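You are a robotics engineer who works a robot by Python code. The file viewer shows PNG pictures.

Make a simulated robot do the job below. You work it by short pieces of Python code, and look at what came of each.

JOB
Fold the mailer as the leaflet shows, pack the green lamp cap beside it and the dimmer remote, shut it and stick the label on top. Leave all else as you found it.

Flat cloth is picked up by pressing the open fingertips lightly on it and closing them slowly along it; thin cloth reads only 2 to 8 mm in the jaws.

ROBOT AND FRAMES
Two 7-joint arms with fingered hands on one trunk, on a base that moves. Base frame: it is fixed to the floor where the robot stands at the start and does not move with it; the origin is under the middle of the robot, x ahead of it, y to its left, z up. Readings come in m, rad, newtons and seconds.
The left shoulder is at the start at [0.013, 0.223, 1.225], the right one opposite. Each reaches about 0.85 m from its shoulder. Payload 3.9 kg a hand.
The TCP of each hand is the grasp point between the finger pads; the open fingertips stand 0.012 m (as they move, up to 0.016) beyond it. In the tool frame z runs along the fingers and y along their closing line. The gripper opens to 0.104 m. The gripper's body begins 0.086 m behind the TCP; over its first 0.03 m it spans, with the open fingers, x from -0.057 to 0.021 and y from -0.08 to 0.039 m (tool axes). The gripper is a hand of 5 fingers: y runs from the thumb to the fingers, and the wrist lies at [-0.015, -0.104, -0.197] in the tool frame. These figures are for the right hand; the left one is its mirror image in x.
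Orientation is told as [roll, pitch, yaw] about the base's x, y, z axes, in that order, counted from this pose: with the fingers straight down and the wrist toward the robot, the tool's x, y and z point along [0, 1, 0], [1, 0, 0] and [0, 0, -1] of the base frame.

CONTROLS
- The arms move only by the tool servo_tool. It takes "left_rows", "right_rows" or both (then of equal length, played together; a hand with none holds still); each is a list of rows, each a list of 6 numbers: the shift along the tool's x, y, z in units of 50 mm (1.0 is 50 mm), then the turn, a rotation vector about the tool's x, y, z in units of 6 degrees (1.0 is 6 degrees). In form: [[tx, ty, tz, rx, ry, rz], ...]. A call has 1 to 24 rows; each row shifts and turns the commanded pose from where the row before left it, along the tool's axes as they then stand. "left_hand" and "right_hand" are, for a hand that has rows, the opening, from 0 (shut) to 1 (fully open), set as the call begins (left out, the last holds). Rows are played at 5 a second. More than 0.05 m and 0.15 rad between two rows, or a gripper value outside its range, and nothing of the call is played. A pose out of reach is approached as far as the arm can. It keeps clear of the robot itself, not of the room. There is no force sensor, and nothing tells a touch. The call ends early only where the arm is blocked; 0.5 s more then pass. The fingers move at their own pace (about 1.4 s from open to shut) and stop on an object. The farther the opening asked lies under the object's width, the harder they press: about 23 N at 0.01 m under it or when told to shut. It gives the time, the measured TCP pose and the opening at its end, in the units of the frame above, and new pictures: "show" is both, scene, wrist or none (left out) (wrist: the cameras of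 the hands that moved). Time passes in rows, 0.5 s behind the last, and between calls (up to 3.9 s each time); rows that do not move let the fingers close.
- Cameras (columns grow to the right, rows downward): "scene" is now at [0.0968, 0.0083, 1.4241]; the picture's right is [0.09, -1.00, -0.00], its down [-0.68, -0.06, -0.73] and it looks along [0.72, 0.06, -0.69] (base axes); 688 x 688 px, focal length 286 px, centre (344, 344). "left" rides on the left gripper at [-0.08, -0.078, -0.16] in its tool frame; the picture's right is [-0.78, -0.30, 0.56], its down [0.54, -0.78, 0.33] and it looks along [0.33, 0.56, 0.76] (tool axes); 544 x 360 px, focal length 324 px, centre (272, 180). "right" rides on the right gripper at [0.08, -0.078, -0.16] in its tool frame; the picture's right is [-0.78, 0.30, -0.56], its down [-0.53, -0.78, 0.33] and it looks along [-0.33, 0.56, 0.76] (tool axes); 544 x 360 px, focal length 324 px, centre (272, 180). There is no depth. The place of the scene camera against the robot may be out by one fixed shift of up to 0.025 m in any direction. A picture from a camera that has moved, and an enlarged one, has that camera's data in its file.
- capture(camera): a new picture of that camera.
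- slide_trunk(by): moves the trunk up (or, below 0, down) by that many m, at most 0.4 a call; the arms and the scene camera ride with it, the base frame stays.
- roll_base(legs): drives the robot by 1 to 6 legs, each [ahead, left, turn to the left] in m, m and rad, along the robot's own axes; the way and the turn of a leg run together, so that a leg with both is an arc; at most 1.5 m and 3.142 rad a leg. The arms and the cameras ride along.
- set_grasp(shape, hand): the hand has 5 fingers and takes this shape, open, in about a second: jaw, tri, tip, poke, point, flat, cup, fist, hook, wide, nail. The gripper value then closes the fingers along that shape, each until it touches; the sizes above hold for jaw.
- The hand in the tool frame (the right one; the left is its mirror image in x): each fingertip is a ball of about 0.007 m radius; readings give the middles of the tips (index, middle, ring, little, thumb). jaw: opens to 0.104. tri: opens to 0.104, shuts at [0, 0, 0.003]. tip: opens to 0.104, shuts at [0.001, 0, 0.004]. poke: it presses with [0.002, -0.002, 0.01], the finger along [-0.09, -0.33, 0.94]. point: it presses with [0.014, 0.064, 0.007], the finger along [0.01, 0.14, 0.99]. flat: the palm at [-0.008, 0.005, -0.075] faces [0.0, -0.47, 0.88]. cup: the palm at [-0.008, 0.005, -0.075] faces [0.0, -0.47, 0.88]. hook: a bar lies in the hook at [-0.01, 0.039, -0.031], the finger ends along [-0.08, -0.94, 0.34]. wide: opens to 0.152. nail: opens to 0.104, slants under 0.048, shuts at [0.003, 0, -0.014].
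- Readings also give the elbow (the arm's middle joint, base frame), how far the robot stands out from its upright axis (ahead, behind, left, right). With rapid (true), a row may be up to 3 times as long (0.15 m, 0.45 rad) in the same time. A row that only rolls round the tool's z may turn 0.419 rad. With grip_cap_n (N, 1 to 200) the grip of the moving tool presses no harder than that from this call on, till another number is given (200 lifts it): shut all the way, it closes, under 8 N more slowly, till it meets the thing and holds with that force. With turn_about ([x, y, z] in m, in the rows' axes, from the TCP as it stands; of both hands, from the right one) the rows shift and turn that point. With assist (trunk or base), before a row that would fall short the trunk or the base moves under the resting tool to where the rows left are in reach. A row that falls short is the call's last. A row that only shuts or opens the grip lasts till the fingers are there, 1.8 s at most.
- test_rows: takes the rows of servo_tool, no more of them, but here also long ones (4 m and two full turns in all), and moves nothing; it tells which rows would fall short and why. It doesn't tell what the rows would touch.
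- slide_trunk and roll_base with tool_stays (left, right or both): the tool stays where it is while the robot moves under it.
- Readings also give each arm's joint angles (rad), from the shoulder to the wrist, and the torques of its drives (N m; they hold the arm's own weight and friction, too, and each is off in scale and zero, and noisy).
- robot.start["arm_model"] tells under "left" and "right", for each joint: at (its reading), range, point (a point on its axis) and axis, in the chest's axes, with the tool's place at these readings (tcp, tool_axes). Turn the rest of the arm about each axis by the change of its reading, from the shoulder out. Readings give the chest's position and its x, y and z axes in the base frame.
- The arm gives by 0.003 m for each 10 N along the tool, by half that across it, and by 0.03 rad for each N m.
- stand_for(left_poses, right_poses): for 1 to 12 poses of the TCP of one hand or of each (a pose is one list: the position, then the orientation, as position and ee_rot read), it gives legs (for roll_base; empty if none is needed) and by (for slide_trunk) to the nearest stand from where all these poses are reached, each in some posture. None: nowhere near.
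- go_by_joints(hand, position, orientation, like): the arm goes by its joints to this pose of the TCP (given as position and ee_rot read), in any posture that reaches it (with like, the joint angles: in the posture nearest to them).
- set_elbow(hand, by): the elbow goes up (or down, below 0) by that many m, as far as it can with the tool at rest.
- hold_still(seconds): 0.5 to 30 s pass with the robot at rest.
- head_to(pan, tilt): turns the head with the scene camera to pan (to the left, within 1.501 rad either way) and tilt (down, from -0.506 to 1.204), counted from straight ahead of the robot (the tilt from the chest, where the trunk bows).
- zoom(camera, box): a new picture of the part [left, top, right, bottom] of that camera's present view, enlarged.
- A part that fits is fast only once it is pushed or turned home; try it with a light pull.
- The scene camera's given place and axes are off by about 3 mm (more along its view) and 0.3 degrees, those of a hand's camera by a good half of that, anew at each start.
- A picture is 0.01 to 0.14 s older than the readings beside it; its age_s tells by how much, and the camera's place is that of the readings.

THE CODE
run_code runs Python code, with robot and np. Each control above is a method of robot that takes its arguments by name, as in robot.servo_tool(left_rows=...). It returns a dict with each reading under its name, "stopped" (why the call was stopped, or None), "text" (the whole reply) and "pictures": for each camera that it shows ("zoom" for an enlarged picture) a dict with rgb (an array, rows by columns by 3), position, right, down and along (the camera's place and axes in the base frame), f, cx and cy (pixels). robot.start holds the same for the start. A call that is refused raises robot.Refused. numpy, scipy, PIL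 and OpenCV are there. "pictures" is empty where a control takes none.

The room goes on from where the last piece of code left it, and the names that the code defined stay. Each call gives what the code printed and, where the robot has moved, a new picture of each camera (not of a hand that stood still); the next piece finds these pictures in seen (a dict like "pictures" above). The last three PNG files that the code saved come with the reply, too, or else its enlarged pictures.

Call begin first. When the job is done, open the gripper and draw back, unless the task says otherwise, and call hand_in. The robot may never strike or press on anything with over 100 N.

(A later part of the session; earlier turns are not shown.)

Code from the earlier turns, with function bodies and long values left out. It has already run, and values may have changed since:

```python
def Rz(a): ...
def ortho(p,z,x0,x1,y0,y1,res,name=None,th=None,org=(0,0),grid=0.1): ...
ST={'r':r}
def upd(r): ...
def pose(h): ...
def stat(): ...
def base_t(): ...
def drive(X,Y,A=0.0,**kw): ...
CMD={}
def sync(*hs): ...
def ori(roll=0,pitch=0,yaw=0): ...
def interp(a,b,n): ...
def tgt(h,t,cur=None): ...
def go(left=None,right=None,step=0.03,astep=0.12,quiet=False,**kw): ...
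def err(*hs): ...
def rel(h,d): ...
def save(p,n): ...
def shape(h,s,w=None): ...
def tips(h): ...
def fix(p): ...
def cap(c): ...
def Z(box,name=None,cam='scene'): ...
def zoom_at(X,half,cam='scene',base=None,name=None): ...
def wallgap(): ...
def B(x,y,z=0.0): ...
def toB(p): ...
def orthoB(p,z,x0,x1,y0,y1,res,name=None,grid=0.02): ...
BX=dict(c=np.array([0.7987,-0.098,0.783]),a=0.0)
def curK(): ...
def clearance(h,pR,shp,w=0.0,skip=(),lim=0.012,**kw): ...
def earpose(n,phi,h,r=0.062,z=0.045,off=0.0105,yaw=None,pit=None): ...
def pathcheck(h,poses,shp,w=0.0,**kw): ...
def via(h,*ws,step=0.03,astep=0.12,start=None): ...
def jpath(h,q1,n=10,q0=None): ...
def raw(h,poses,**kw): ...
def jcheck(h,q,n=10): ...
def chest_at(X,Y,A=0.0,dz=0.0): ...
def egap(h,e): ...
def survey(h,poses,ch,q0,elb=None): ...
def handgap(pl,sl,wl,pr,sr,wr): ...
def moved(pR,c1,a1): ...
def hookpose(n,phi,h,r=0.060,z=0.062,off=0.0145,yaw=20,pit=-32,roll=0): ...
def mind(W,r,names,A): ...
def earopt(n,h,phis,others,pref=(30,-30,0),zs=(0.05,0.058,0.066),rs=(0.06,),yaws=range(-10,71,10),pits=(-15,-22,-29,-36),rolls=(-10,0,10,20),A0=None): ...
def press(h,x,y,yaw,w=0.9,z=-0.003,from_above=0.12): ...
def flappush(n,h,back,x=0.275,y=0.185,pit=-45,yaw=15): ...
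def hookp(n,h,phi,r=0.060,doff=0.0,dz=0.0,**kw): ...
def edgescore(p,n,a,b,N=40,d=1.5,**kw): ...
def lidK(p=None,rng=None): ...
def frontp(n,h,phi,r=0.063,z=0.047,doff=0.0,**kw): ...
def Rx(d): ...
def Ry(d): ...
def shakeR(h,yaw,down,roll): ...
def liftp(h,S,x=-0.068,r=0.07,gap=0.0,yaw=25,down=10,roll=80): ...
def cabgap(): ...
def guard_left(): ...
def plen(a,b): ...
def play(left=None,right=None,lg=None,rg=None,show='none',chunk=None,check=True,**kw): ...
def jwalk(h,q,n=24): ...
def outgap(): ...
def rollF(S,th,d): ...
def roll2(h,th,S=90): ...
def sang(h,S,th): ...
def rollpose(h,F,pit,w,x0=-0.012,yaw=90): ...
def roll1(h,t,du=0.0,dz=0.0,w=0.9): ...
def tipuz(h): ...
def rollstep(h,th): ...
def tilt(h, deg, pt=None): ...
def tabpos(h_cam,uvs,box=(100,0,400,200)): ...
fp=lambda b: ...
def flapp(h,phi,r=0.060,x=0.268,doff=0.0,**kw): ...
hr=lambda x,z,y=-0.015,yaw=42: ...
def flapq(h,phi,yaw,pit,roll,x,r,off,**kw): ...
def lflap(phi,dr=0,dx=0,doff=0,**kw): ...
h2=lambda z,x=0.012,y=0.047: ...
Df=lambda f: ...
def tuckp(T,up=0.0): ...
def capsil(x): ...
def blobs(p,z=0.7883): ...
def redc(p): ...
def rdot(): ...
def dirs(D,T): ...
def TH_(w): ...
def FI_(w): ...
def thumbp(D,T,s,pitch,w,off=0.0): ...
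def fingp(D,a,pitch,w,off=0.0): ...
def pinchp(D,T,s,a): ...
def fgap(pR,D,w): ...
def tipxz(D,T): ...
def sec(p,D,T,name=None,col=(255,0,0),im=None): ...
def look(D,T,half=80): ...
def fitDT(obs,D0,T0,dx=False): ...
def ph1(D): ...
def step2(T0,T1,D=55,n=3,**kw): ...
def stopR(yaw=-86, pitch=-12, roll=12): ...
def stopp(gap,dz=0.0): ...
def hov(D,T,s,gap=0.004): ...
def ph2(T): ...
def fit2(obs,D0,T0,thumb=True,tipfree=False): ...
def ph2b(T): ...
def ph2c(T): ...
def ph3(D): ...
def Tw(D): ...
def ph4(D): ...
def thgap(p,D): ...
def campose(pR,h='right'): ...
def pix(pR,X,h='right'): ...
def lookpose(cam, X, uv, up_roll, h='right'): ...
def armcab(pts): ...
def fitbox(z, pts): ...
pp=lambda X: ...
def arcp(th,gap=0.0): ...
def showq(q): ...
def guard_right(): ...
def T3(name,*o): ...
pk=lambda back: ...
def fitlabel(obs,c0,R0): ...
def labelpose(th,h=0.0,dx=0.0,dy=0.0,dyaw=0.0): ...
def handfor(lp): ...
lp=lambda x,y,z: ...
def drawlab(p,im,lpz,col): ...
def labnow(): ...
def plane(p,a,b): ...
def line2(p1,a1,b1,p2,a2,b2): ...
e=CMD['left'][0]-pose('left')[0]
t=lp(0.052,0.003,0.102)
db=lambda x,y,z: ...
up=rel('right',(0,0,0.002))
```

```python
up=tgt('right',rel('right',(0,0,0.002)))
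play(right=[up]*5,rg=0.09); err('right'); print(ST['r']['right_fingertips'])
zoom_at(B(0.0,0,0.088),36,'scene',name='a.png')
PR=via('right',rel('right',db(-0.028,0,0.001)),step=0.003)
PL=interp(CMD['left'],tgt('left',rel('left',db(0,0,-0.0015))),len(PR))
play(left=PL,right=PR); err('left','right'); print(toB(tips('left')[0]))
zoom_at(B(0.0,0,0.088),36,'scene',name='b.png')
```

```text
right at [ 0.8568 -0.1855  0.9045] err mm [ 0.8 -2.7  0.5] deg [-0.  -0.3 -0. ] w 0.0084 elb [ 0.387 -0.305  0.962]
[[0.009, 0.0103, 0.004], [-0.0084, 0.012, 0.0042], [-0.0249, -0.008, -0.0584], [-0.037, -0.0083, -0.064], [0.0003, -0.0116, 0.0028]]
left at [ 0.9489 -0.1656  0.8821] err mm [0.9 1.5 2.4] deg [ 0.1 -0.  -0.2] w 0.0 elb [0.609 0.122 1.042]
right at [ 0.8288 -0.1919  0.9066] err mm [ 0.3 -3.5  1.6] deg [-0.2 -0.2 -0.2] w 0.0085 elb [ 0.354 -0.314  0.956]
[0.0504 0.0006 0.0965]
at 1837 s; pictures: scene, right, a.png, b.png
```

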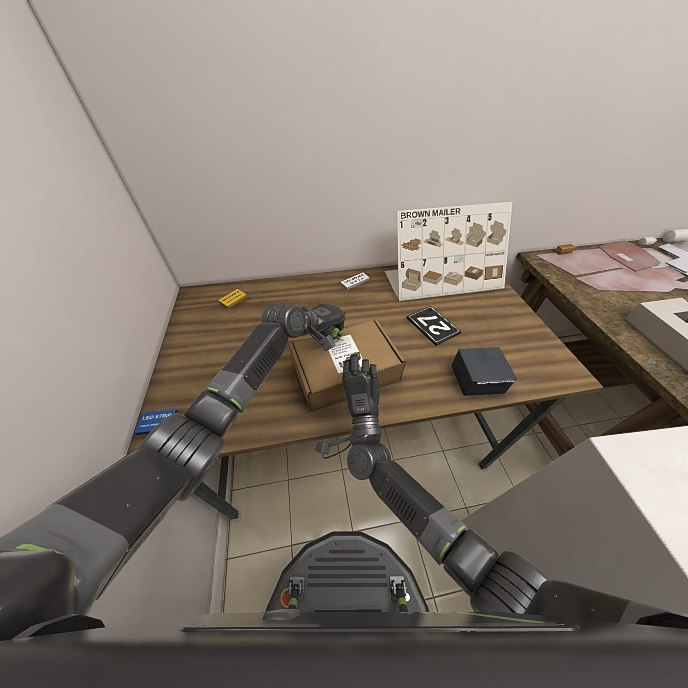

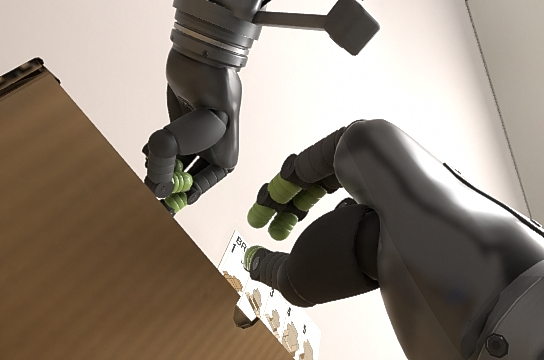

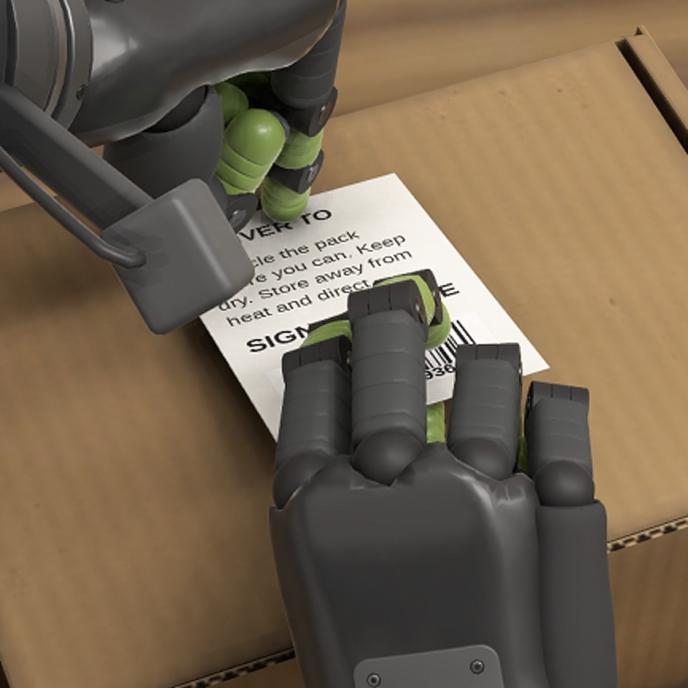

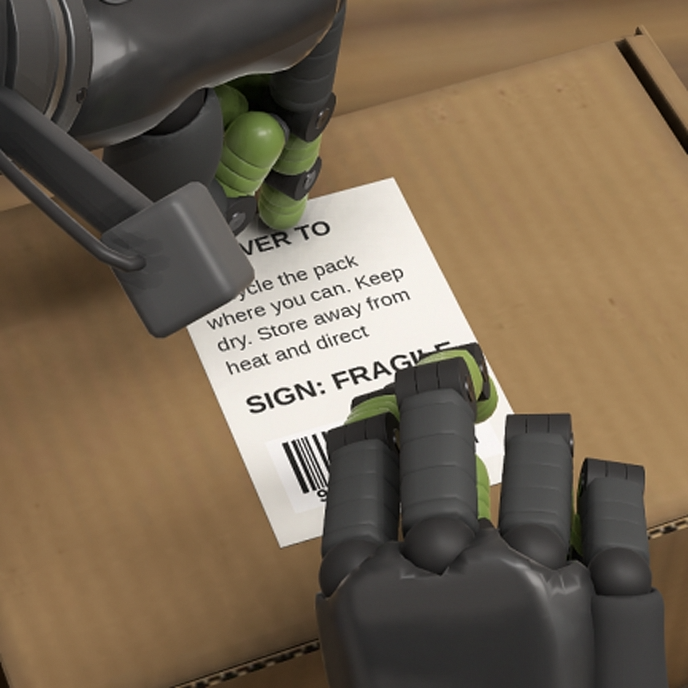

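```python
P=via('right',rel('right',db(-0.03,0,0.02)),(np.array([0.78,-0.34,0.95]),CMD['right'][1]),step=0.012)
print(pathcheck('right',P,'jaw',0.1,lim=0.03)); play(right=P,chunk=8); err('right'); print(cabgap())
go(left=rel('left',db(0,0,-0.003)),step=0.001); print(toB(tips('left')[0]),ST['r']['left_fingertips'][0])
HS4=zoom_at(B(0,0,0.09),62,'scene'); orthoB(HS4,0.087,-0.11,0.11,-0.15,0.15,0.0004,'o.png',grid=0.02)
```

```text
{'F': 14, 'D': 14, 'T': 15}
right at [ 0.779  -0.343   0.9511] err mm [-1.  -3.   1.1] deg [-0.1 -0.1 -0.2] w 0.0085 elb [ 0.282 -0.428  0.969]
0.07275303773927466
left at [ 0.948  -0.1672  0.8795] err mm [ 0.  -0.2  2.8] deg [ 0.  -0.1 -0.2] w 0.0 elb [0.604 0.121 1.039]
[0.0494 0.0004 0.0931] [-0.0021, -0.0004, 0.0034]
at 1843 s; pictures: scene, right, o.png
```

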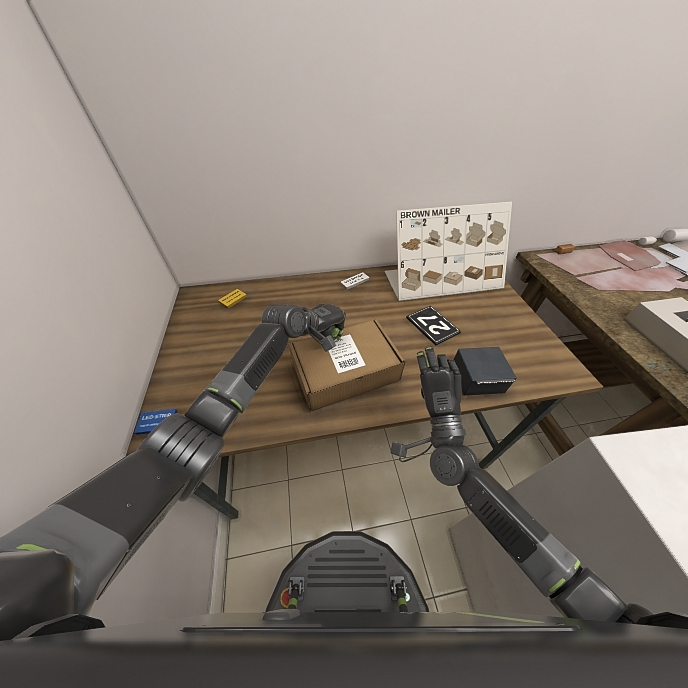

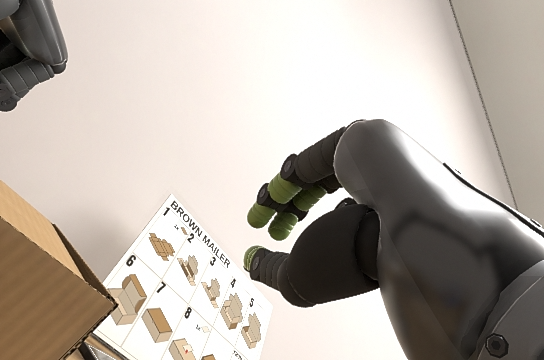

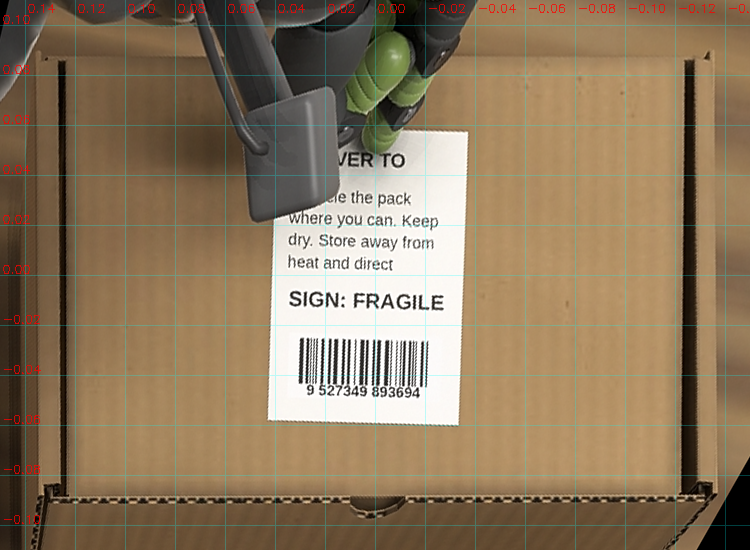

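```python
def dab(x,y,dz=0.0025):
    go(left=lp(x,y,0.104),step=0.01,quiet=True)
    e0=pose('left')[0][2]-CMD['left'][0][2]
    go(left=lp(x,y,0.095),step=0.003,quiet=True)
    z=0.095
    while z>0.083:
        if pose('left')[0][2]-CMD['left'][0][2]-e0>dz: break
        z-=0.0015; go(left=lp(x,y,z),step=0.002,quiet=True)
    play(left=[CMD['left']]*2)
    print((x,y),'cmd z %.4f'%z,'tip',toB(tips('left')[0]).round(4),'give %.1f mm'%((pose('left')[0][2]-CMD['left'][0][2]-e0)*1000))
    go(left=lp(x,y,0.104),step=0.005,quiet=True)
go(left=lp(0.05,0.0,0.104),step=0.004)
dab(0.0,0.002)
HS4=zoom_at(B(0,0,0.09),62,'scene',name='b.png')
```

```text
left at [ 0.95   -0.165   0.8906] err mm [1.  1.8 0.7] deg [ 0.1 -0.1 -0.2] w 0.0 elb [0.608 0.124 1.042]
(0.0, 0.002) cmd z 0.0875 tip [0.0025 0.0016 0.0905] give 2.6 mm
at 1852 s; pictures: scene, left, b.png
```

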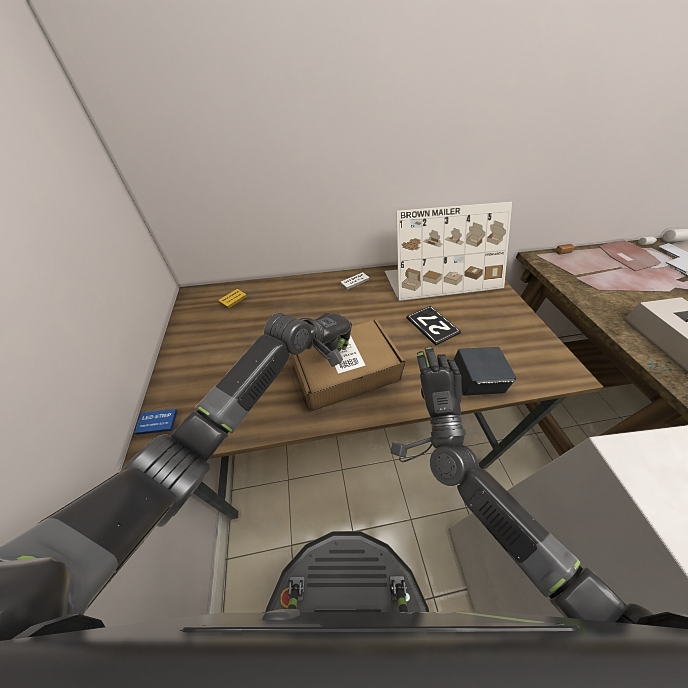

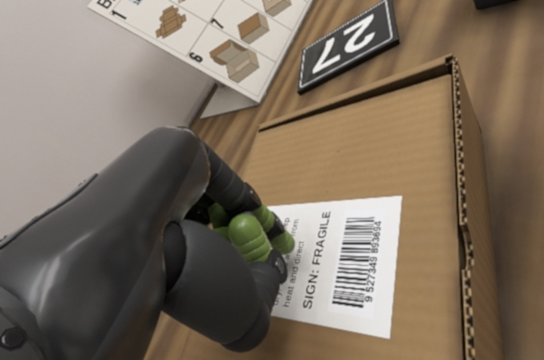

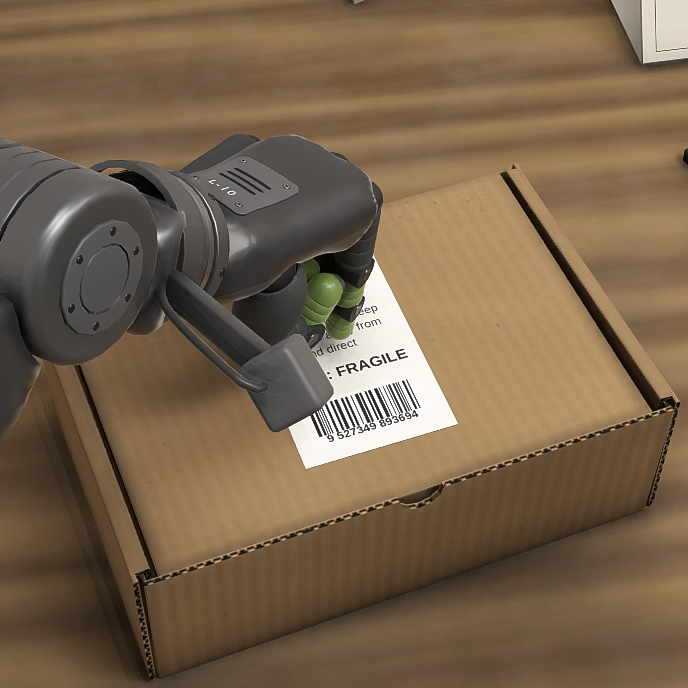

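```python
for x,y in ((-0.045,0.003),(-0.045,0.028),(-0.002,0.028),(0.043,0.026),(0.043,-0.024),(-0.002,-0.023),(-0.045,-0.021)):
    dab(x,y)
go(left=lp(-0.02,0.05,0.16),step=0.012); print(wallgap())
L5=cap('left'); HS4=zoom_at(B(0,0,0.09),62,'scene',name='b.png')
```

```text
(-0.045, 0.003) cmd z 0.0875 tip [-0.0439  0.006   0.0908] give 2.9 mm
(-0.045, 0.028) cmd z 0.0875 tip [-0.0435  0.0289  0.0909] give 2.4 mm
(-0.002, 0.028) cmd z 0.0935 tip [-0.0008  0.0285  0.0967] give 3.4 mm
(0.043, 0.026) cmd z 0.0905 tip [0.0444 0.0246 0.0951] give 2.8 mm
(0.043, -0.024) cmd z 0.0890 tip [ 0.0445 -0.0236  0.0949] give 4.1 mm
(-0.002, -0.023) cmd z 0.0860 tip [-0.0008 -0.0234  0.0919] give 3.1 mm
(-0.045, -0.021) cmd z 0.0845 tip [-0.044  -0.0206  0.0897] give 2.9 mm
left at [ 0.8706 -0.1312  0.9506] err mm [0.2 0.6 4.7] deg [ 0.1 -0.1 -0.1] w 0.0 elb [0.585 0.205 1.035]
0.11508796153292977
at 1900 s; pictures: scene, left, b.png
```

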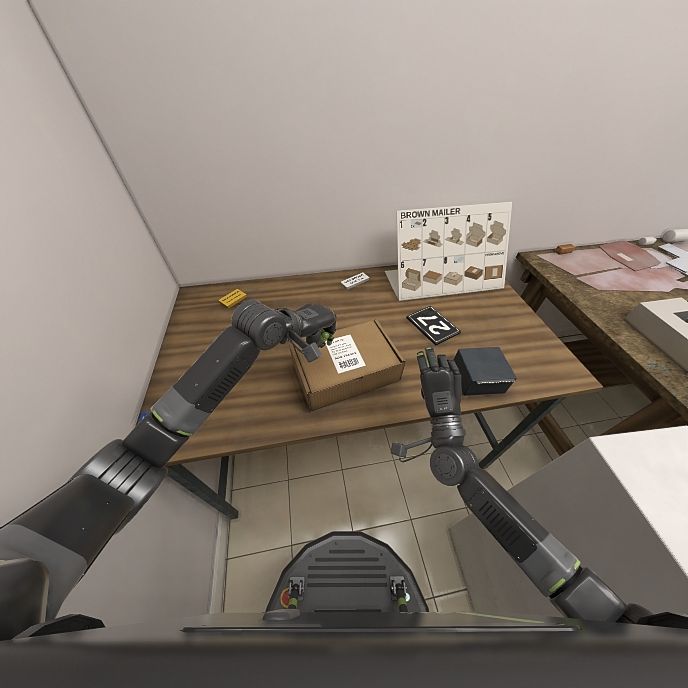

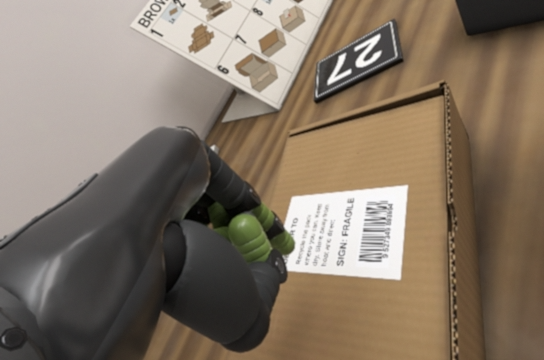

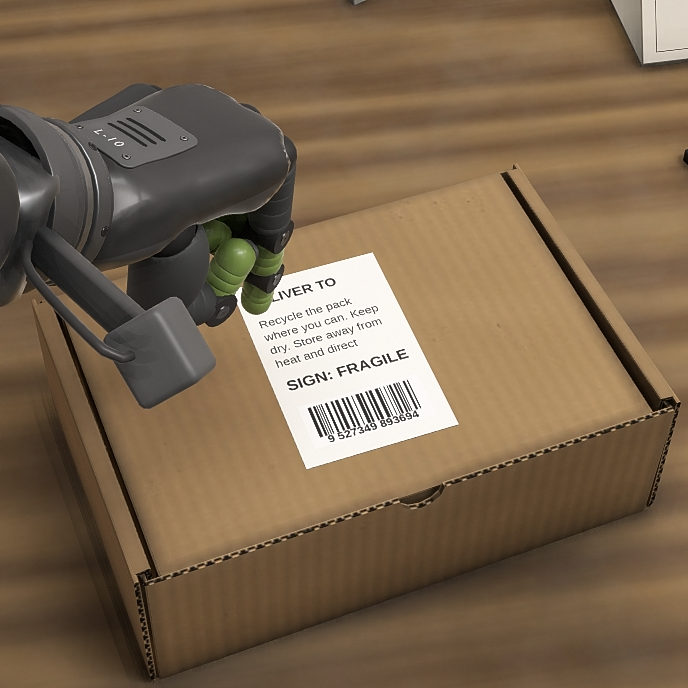

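```python
go(left=lp(-0.002,0.028,0.104),step=0.01); go(left=lp(-0.002,0.028,0.087),step=0.002); play(left=[CMD['left']]*2); print(toB(tips('left')[0]))
go(left=lp(-0.002,0.028,0.104),step=0.005,quiet=True)
go(left=lp(-0.045,0.012,0.104),step=0.01,quiet=True); go(left=lp(-0.045,0.012,0.0885),step=0.002); print(toB(tips('left')[0]))
go(left=lp(-0.045,0.004,0.0885),step=0.001); print(toB(tips('left')[0]))
go(left=lp(-0.045,0.004,0.104),step=0.004,quiet=True)
go(left=lp(-0.02,0.12,0.17),step=0.012); print(wallgap())
HS5=zoom_at(B(0,0,0.09),62,'scene',name='b.png'); orthoB(HS5,0.087,-0.11,0.11,-0.15,0.15,0.0004,'o.png',grid=0.02)
```

```text
left at [ 0.8922 -0.1485  0.8929] err mm [-0.2  1.3  3. ] deg [ 0.1 -0.1 -0.1] w 0.0 elb [0.584 0.185 1.026]
left at [ 0.8945 -0.1484  0.8773] err mm [2.1 1.3 4.4] deg [-0.1 -0.2 -0.1] w 0.0 elb [0.582 0.182 1.021]
[0.0002 0.0298 0.0919]
left at [ 0.853  -0.1749  0.8766] err mm [-0.5 -0.9  2.2] deg [ 0.  -0.  -0.2] w 0.0 elb [0.561 0.174 1.006]
[-0.0442  0.0104  0.0905]
left at [ 0.8561 -0.1828  0.8768] err mm [ 1.  -1.   2.4] deg [ 0.  -0.  -0.2] w 0.0 elb [0.561 0.162 1.01 ]
[-0.0427  0.002   0.0907]
left elbow gap 0.056 -> 0.107
left at [ 0.8568 -0.0633  0.9587] err mm [ 0.4 -0.1  2.8] deg [-0.   0.  -0.3] w 0.0 elb [0.536 0.213 0.999]
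0.10657222740017608
at 1918 s; pictures: scene, left, b.png, o.png
```

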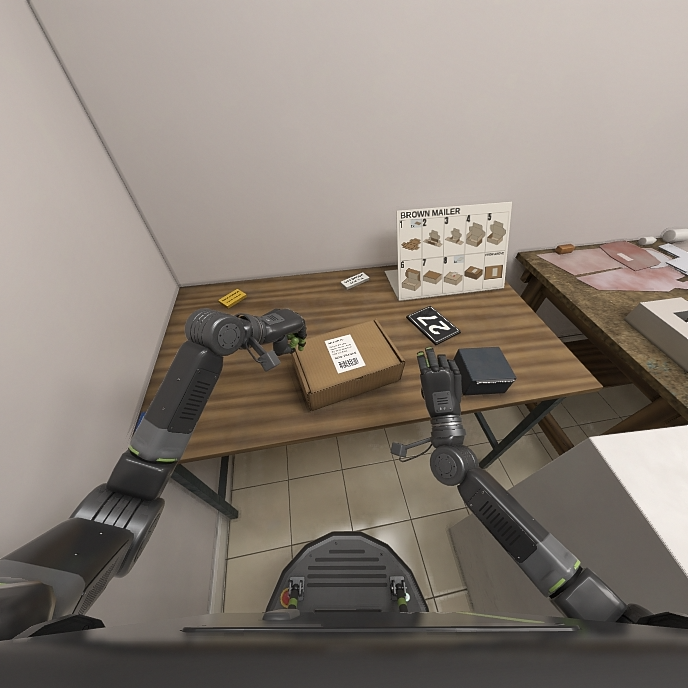

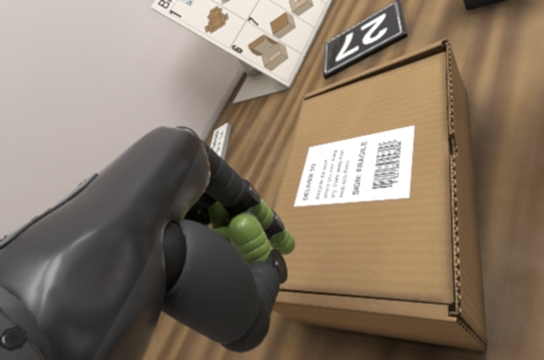

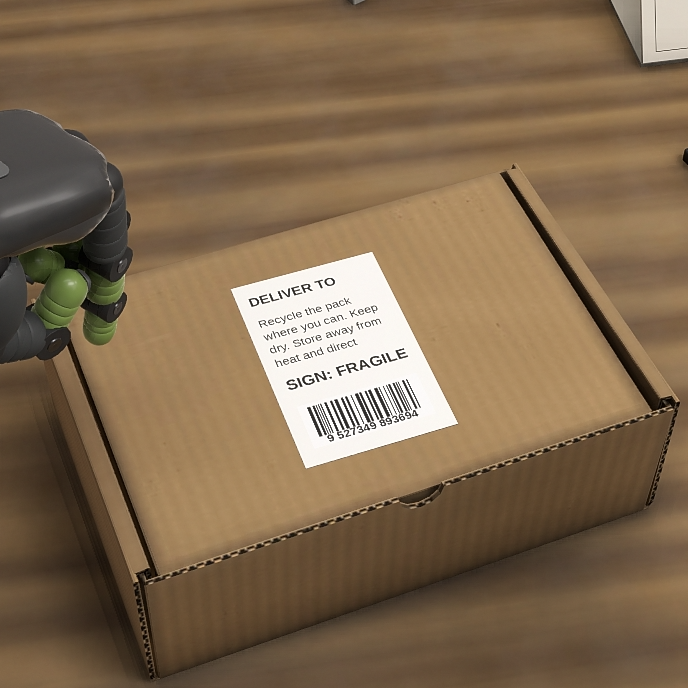

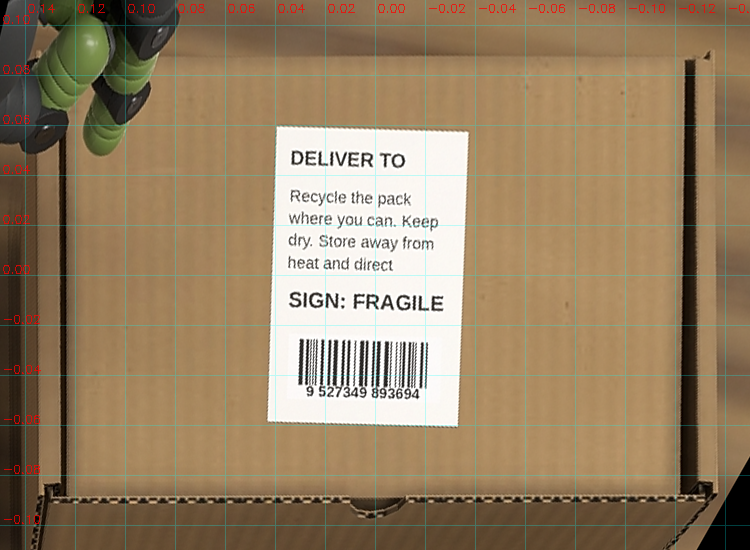

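```python
go(left=(np.array([0.86,0.08,0.98]),ori(0,-15,-10)),step=0.015,astep=0.08); print(wallgap())
shape('left','jaw'); shape('right','jaw')
play(left=[CMD['left']]*5,right=[CMD['right']]*5,lg=1.0,rg=1.0,grip_cap_n=200)
go(right=(np.array([0.76,-0.31,0.97]),CMD['right'][1]),step=0.012); print(cabgap())
x,y,a=base_t(); drive(0.20,-0.085,a); sync('left','right'); stat(); print(wallgap(),cabgap())
upd(robot.hold_still(seconds=10))
sF=cap('scene')
s0=robot.start['pictures']['scene']
try: s0=fix(s0)
except Exception as e: print(e)
A_=ortho(s0,0.785,0.68,1.42,-0.95,0.40,0.0014,grid=0.1); B_=ortho(sF,0.785,0.68,1.42,-0.95,0.40,0.0014,grid=0.1)
save(np.vstack([A_,B_]),'cmp.png'); zoom_at(B(0,0,0.05),52,'scene',base=sF,name='b.png')
```

```text
left at [0.8579 0.0809 0.9839] err mm [-2.1  0.9  3.9] deg [-0.1  0.1  0.1] w 0.0 elb [0.483 0.227 0.98 ]
0.09318426111793959
right at [ 0.7585 -0.3135  0.9697] err mm [-1.5 -3.5 -0.3] deg [-0.  -0.3 -0.2] w 0.0965 elb [ 0.264 -0.407  0.967]
0.0924654149710483
left p [0.7222 0.0862 0.9838] rpy [ -0.1 -15.1  -9.9] w 0.0976 jaw elb [0.348 0.235 0.982] q [0.215, 0.361, -0.086, 2.072, 0.223, -1.335, 0.25]
right p [ 0.6244 -0.3062  0.9698] rpy [-48.8 -69.6  35.6] w 0.0965 jaw elb [ 0.126 -0.401  0.965] q [-0.127, 0.356, -0.524, 1.78, 0.998, 0.663, -1.124]
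base [ 0.1959 -0.0811] -0.17 chest [ 0.1648 -0.0752  1.2766] t 1930.5 out [0.56, 0.302, 0.403, 0.401] trunk [-0.391, 0.0]
0.08468617630948566 0.09906689020918855
at 1942 s; pictures: scene, right, left, cmp.png, b.png
```

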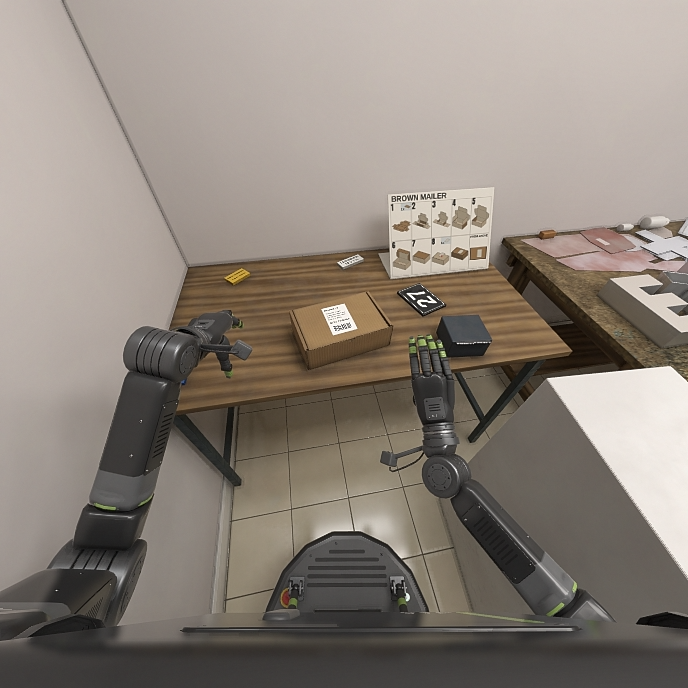

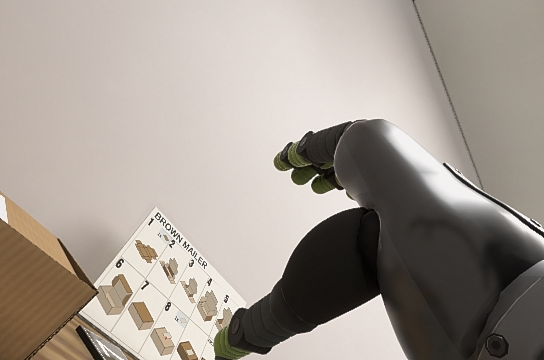

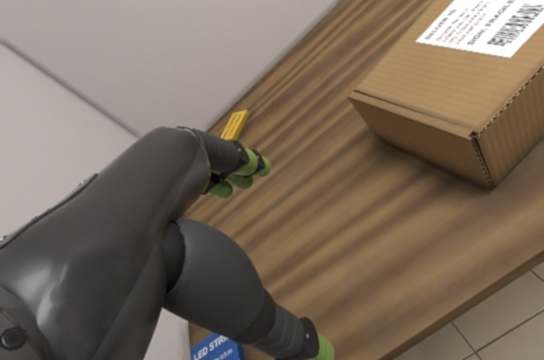

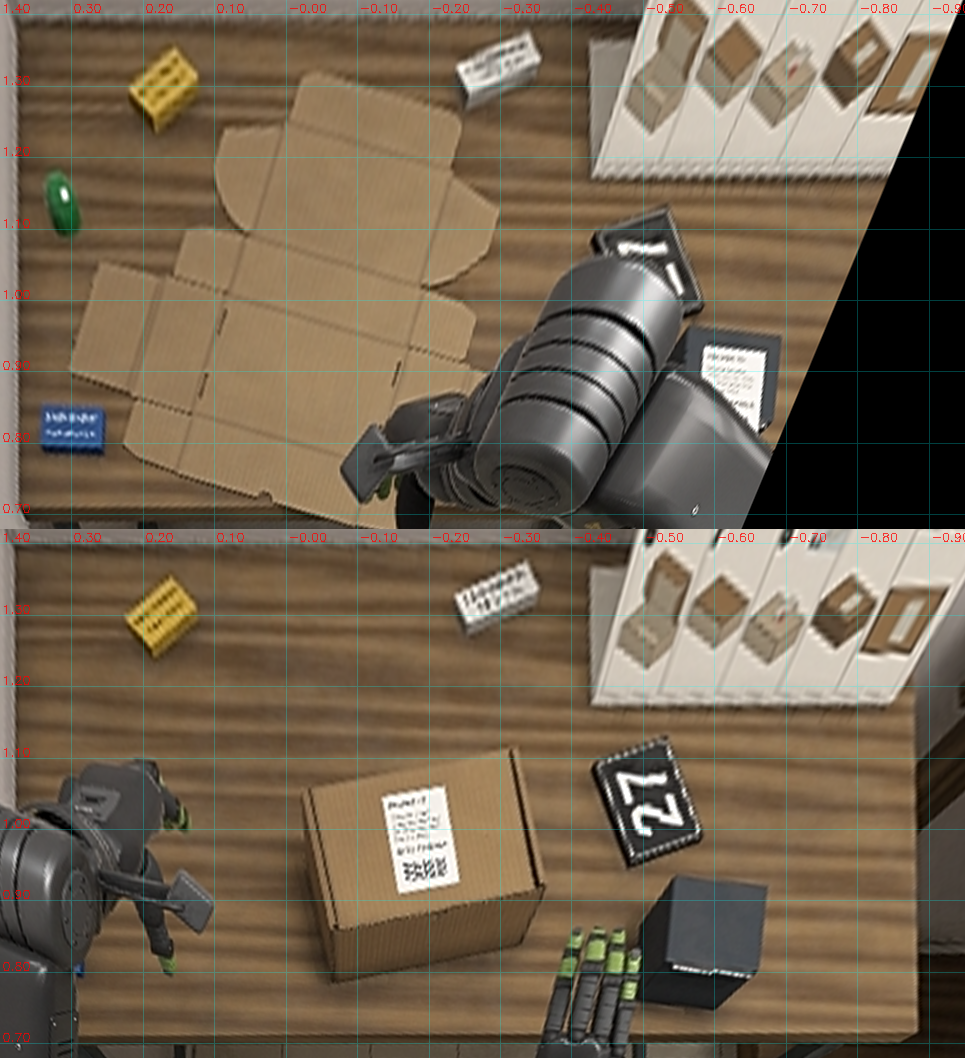

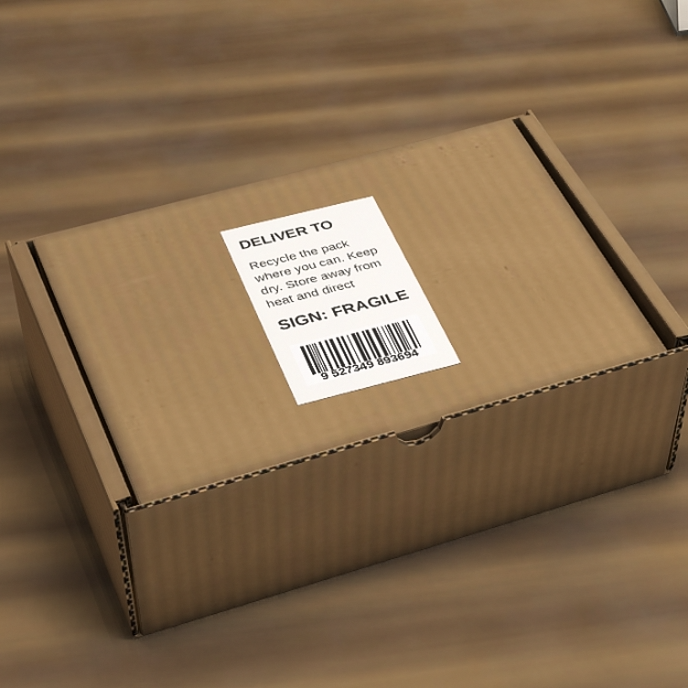

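Request:
hand_in()

```text
Handed in.
```

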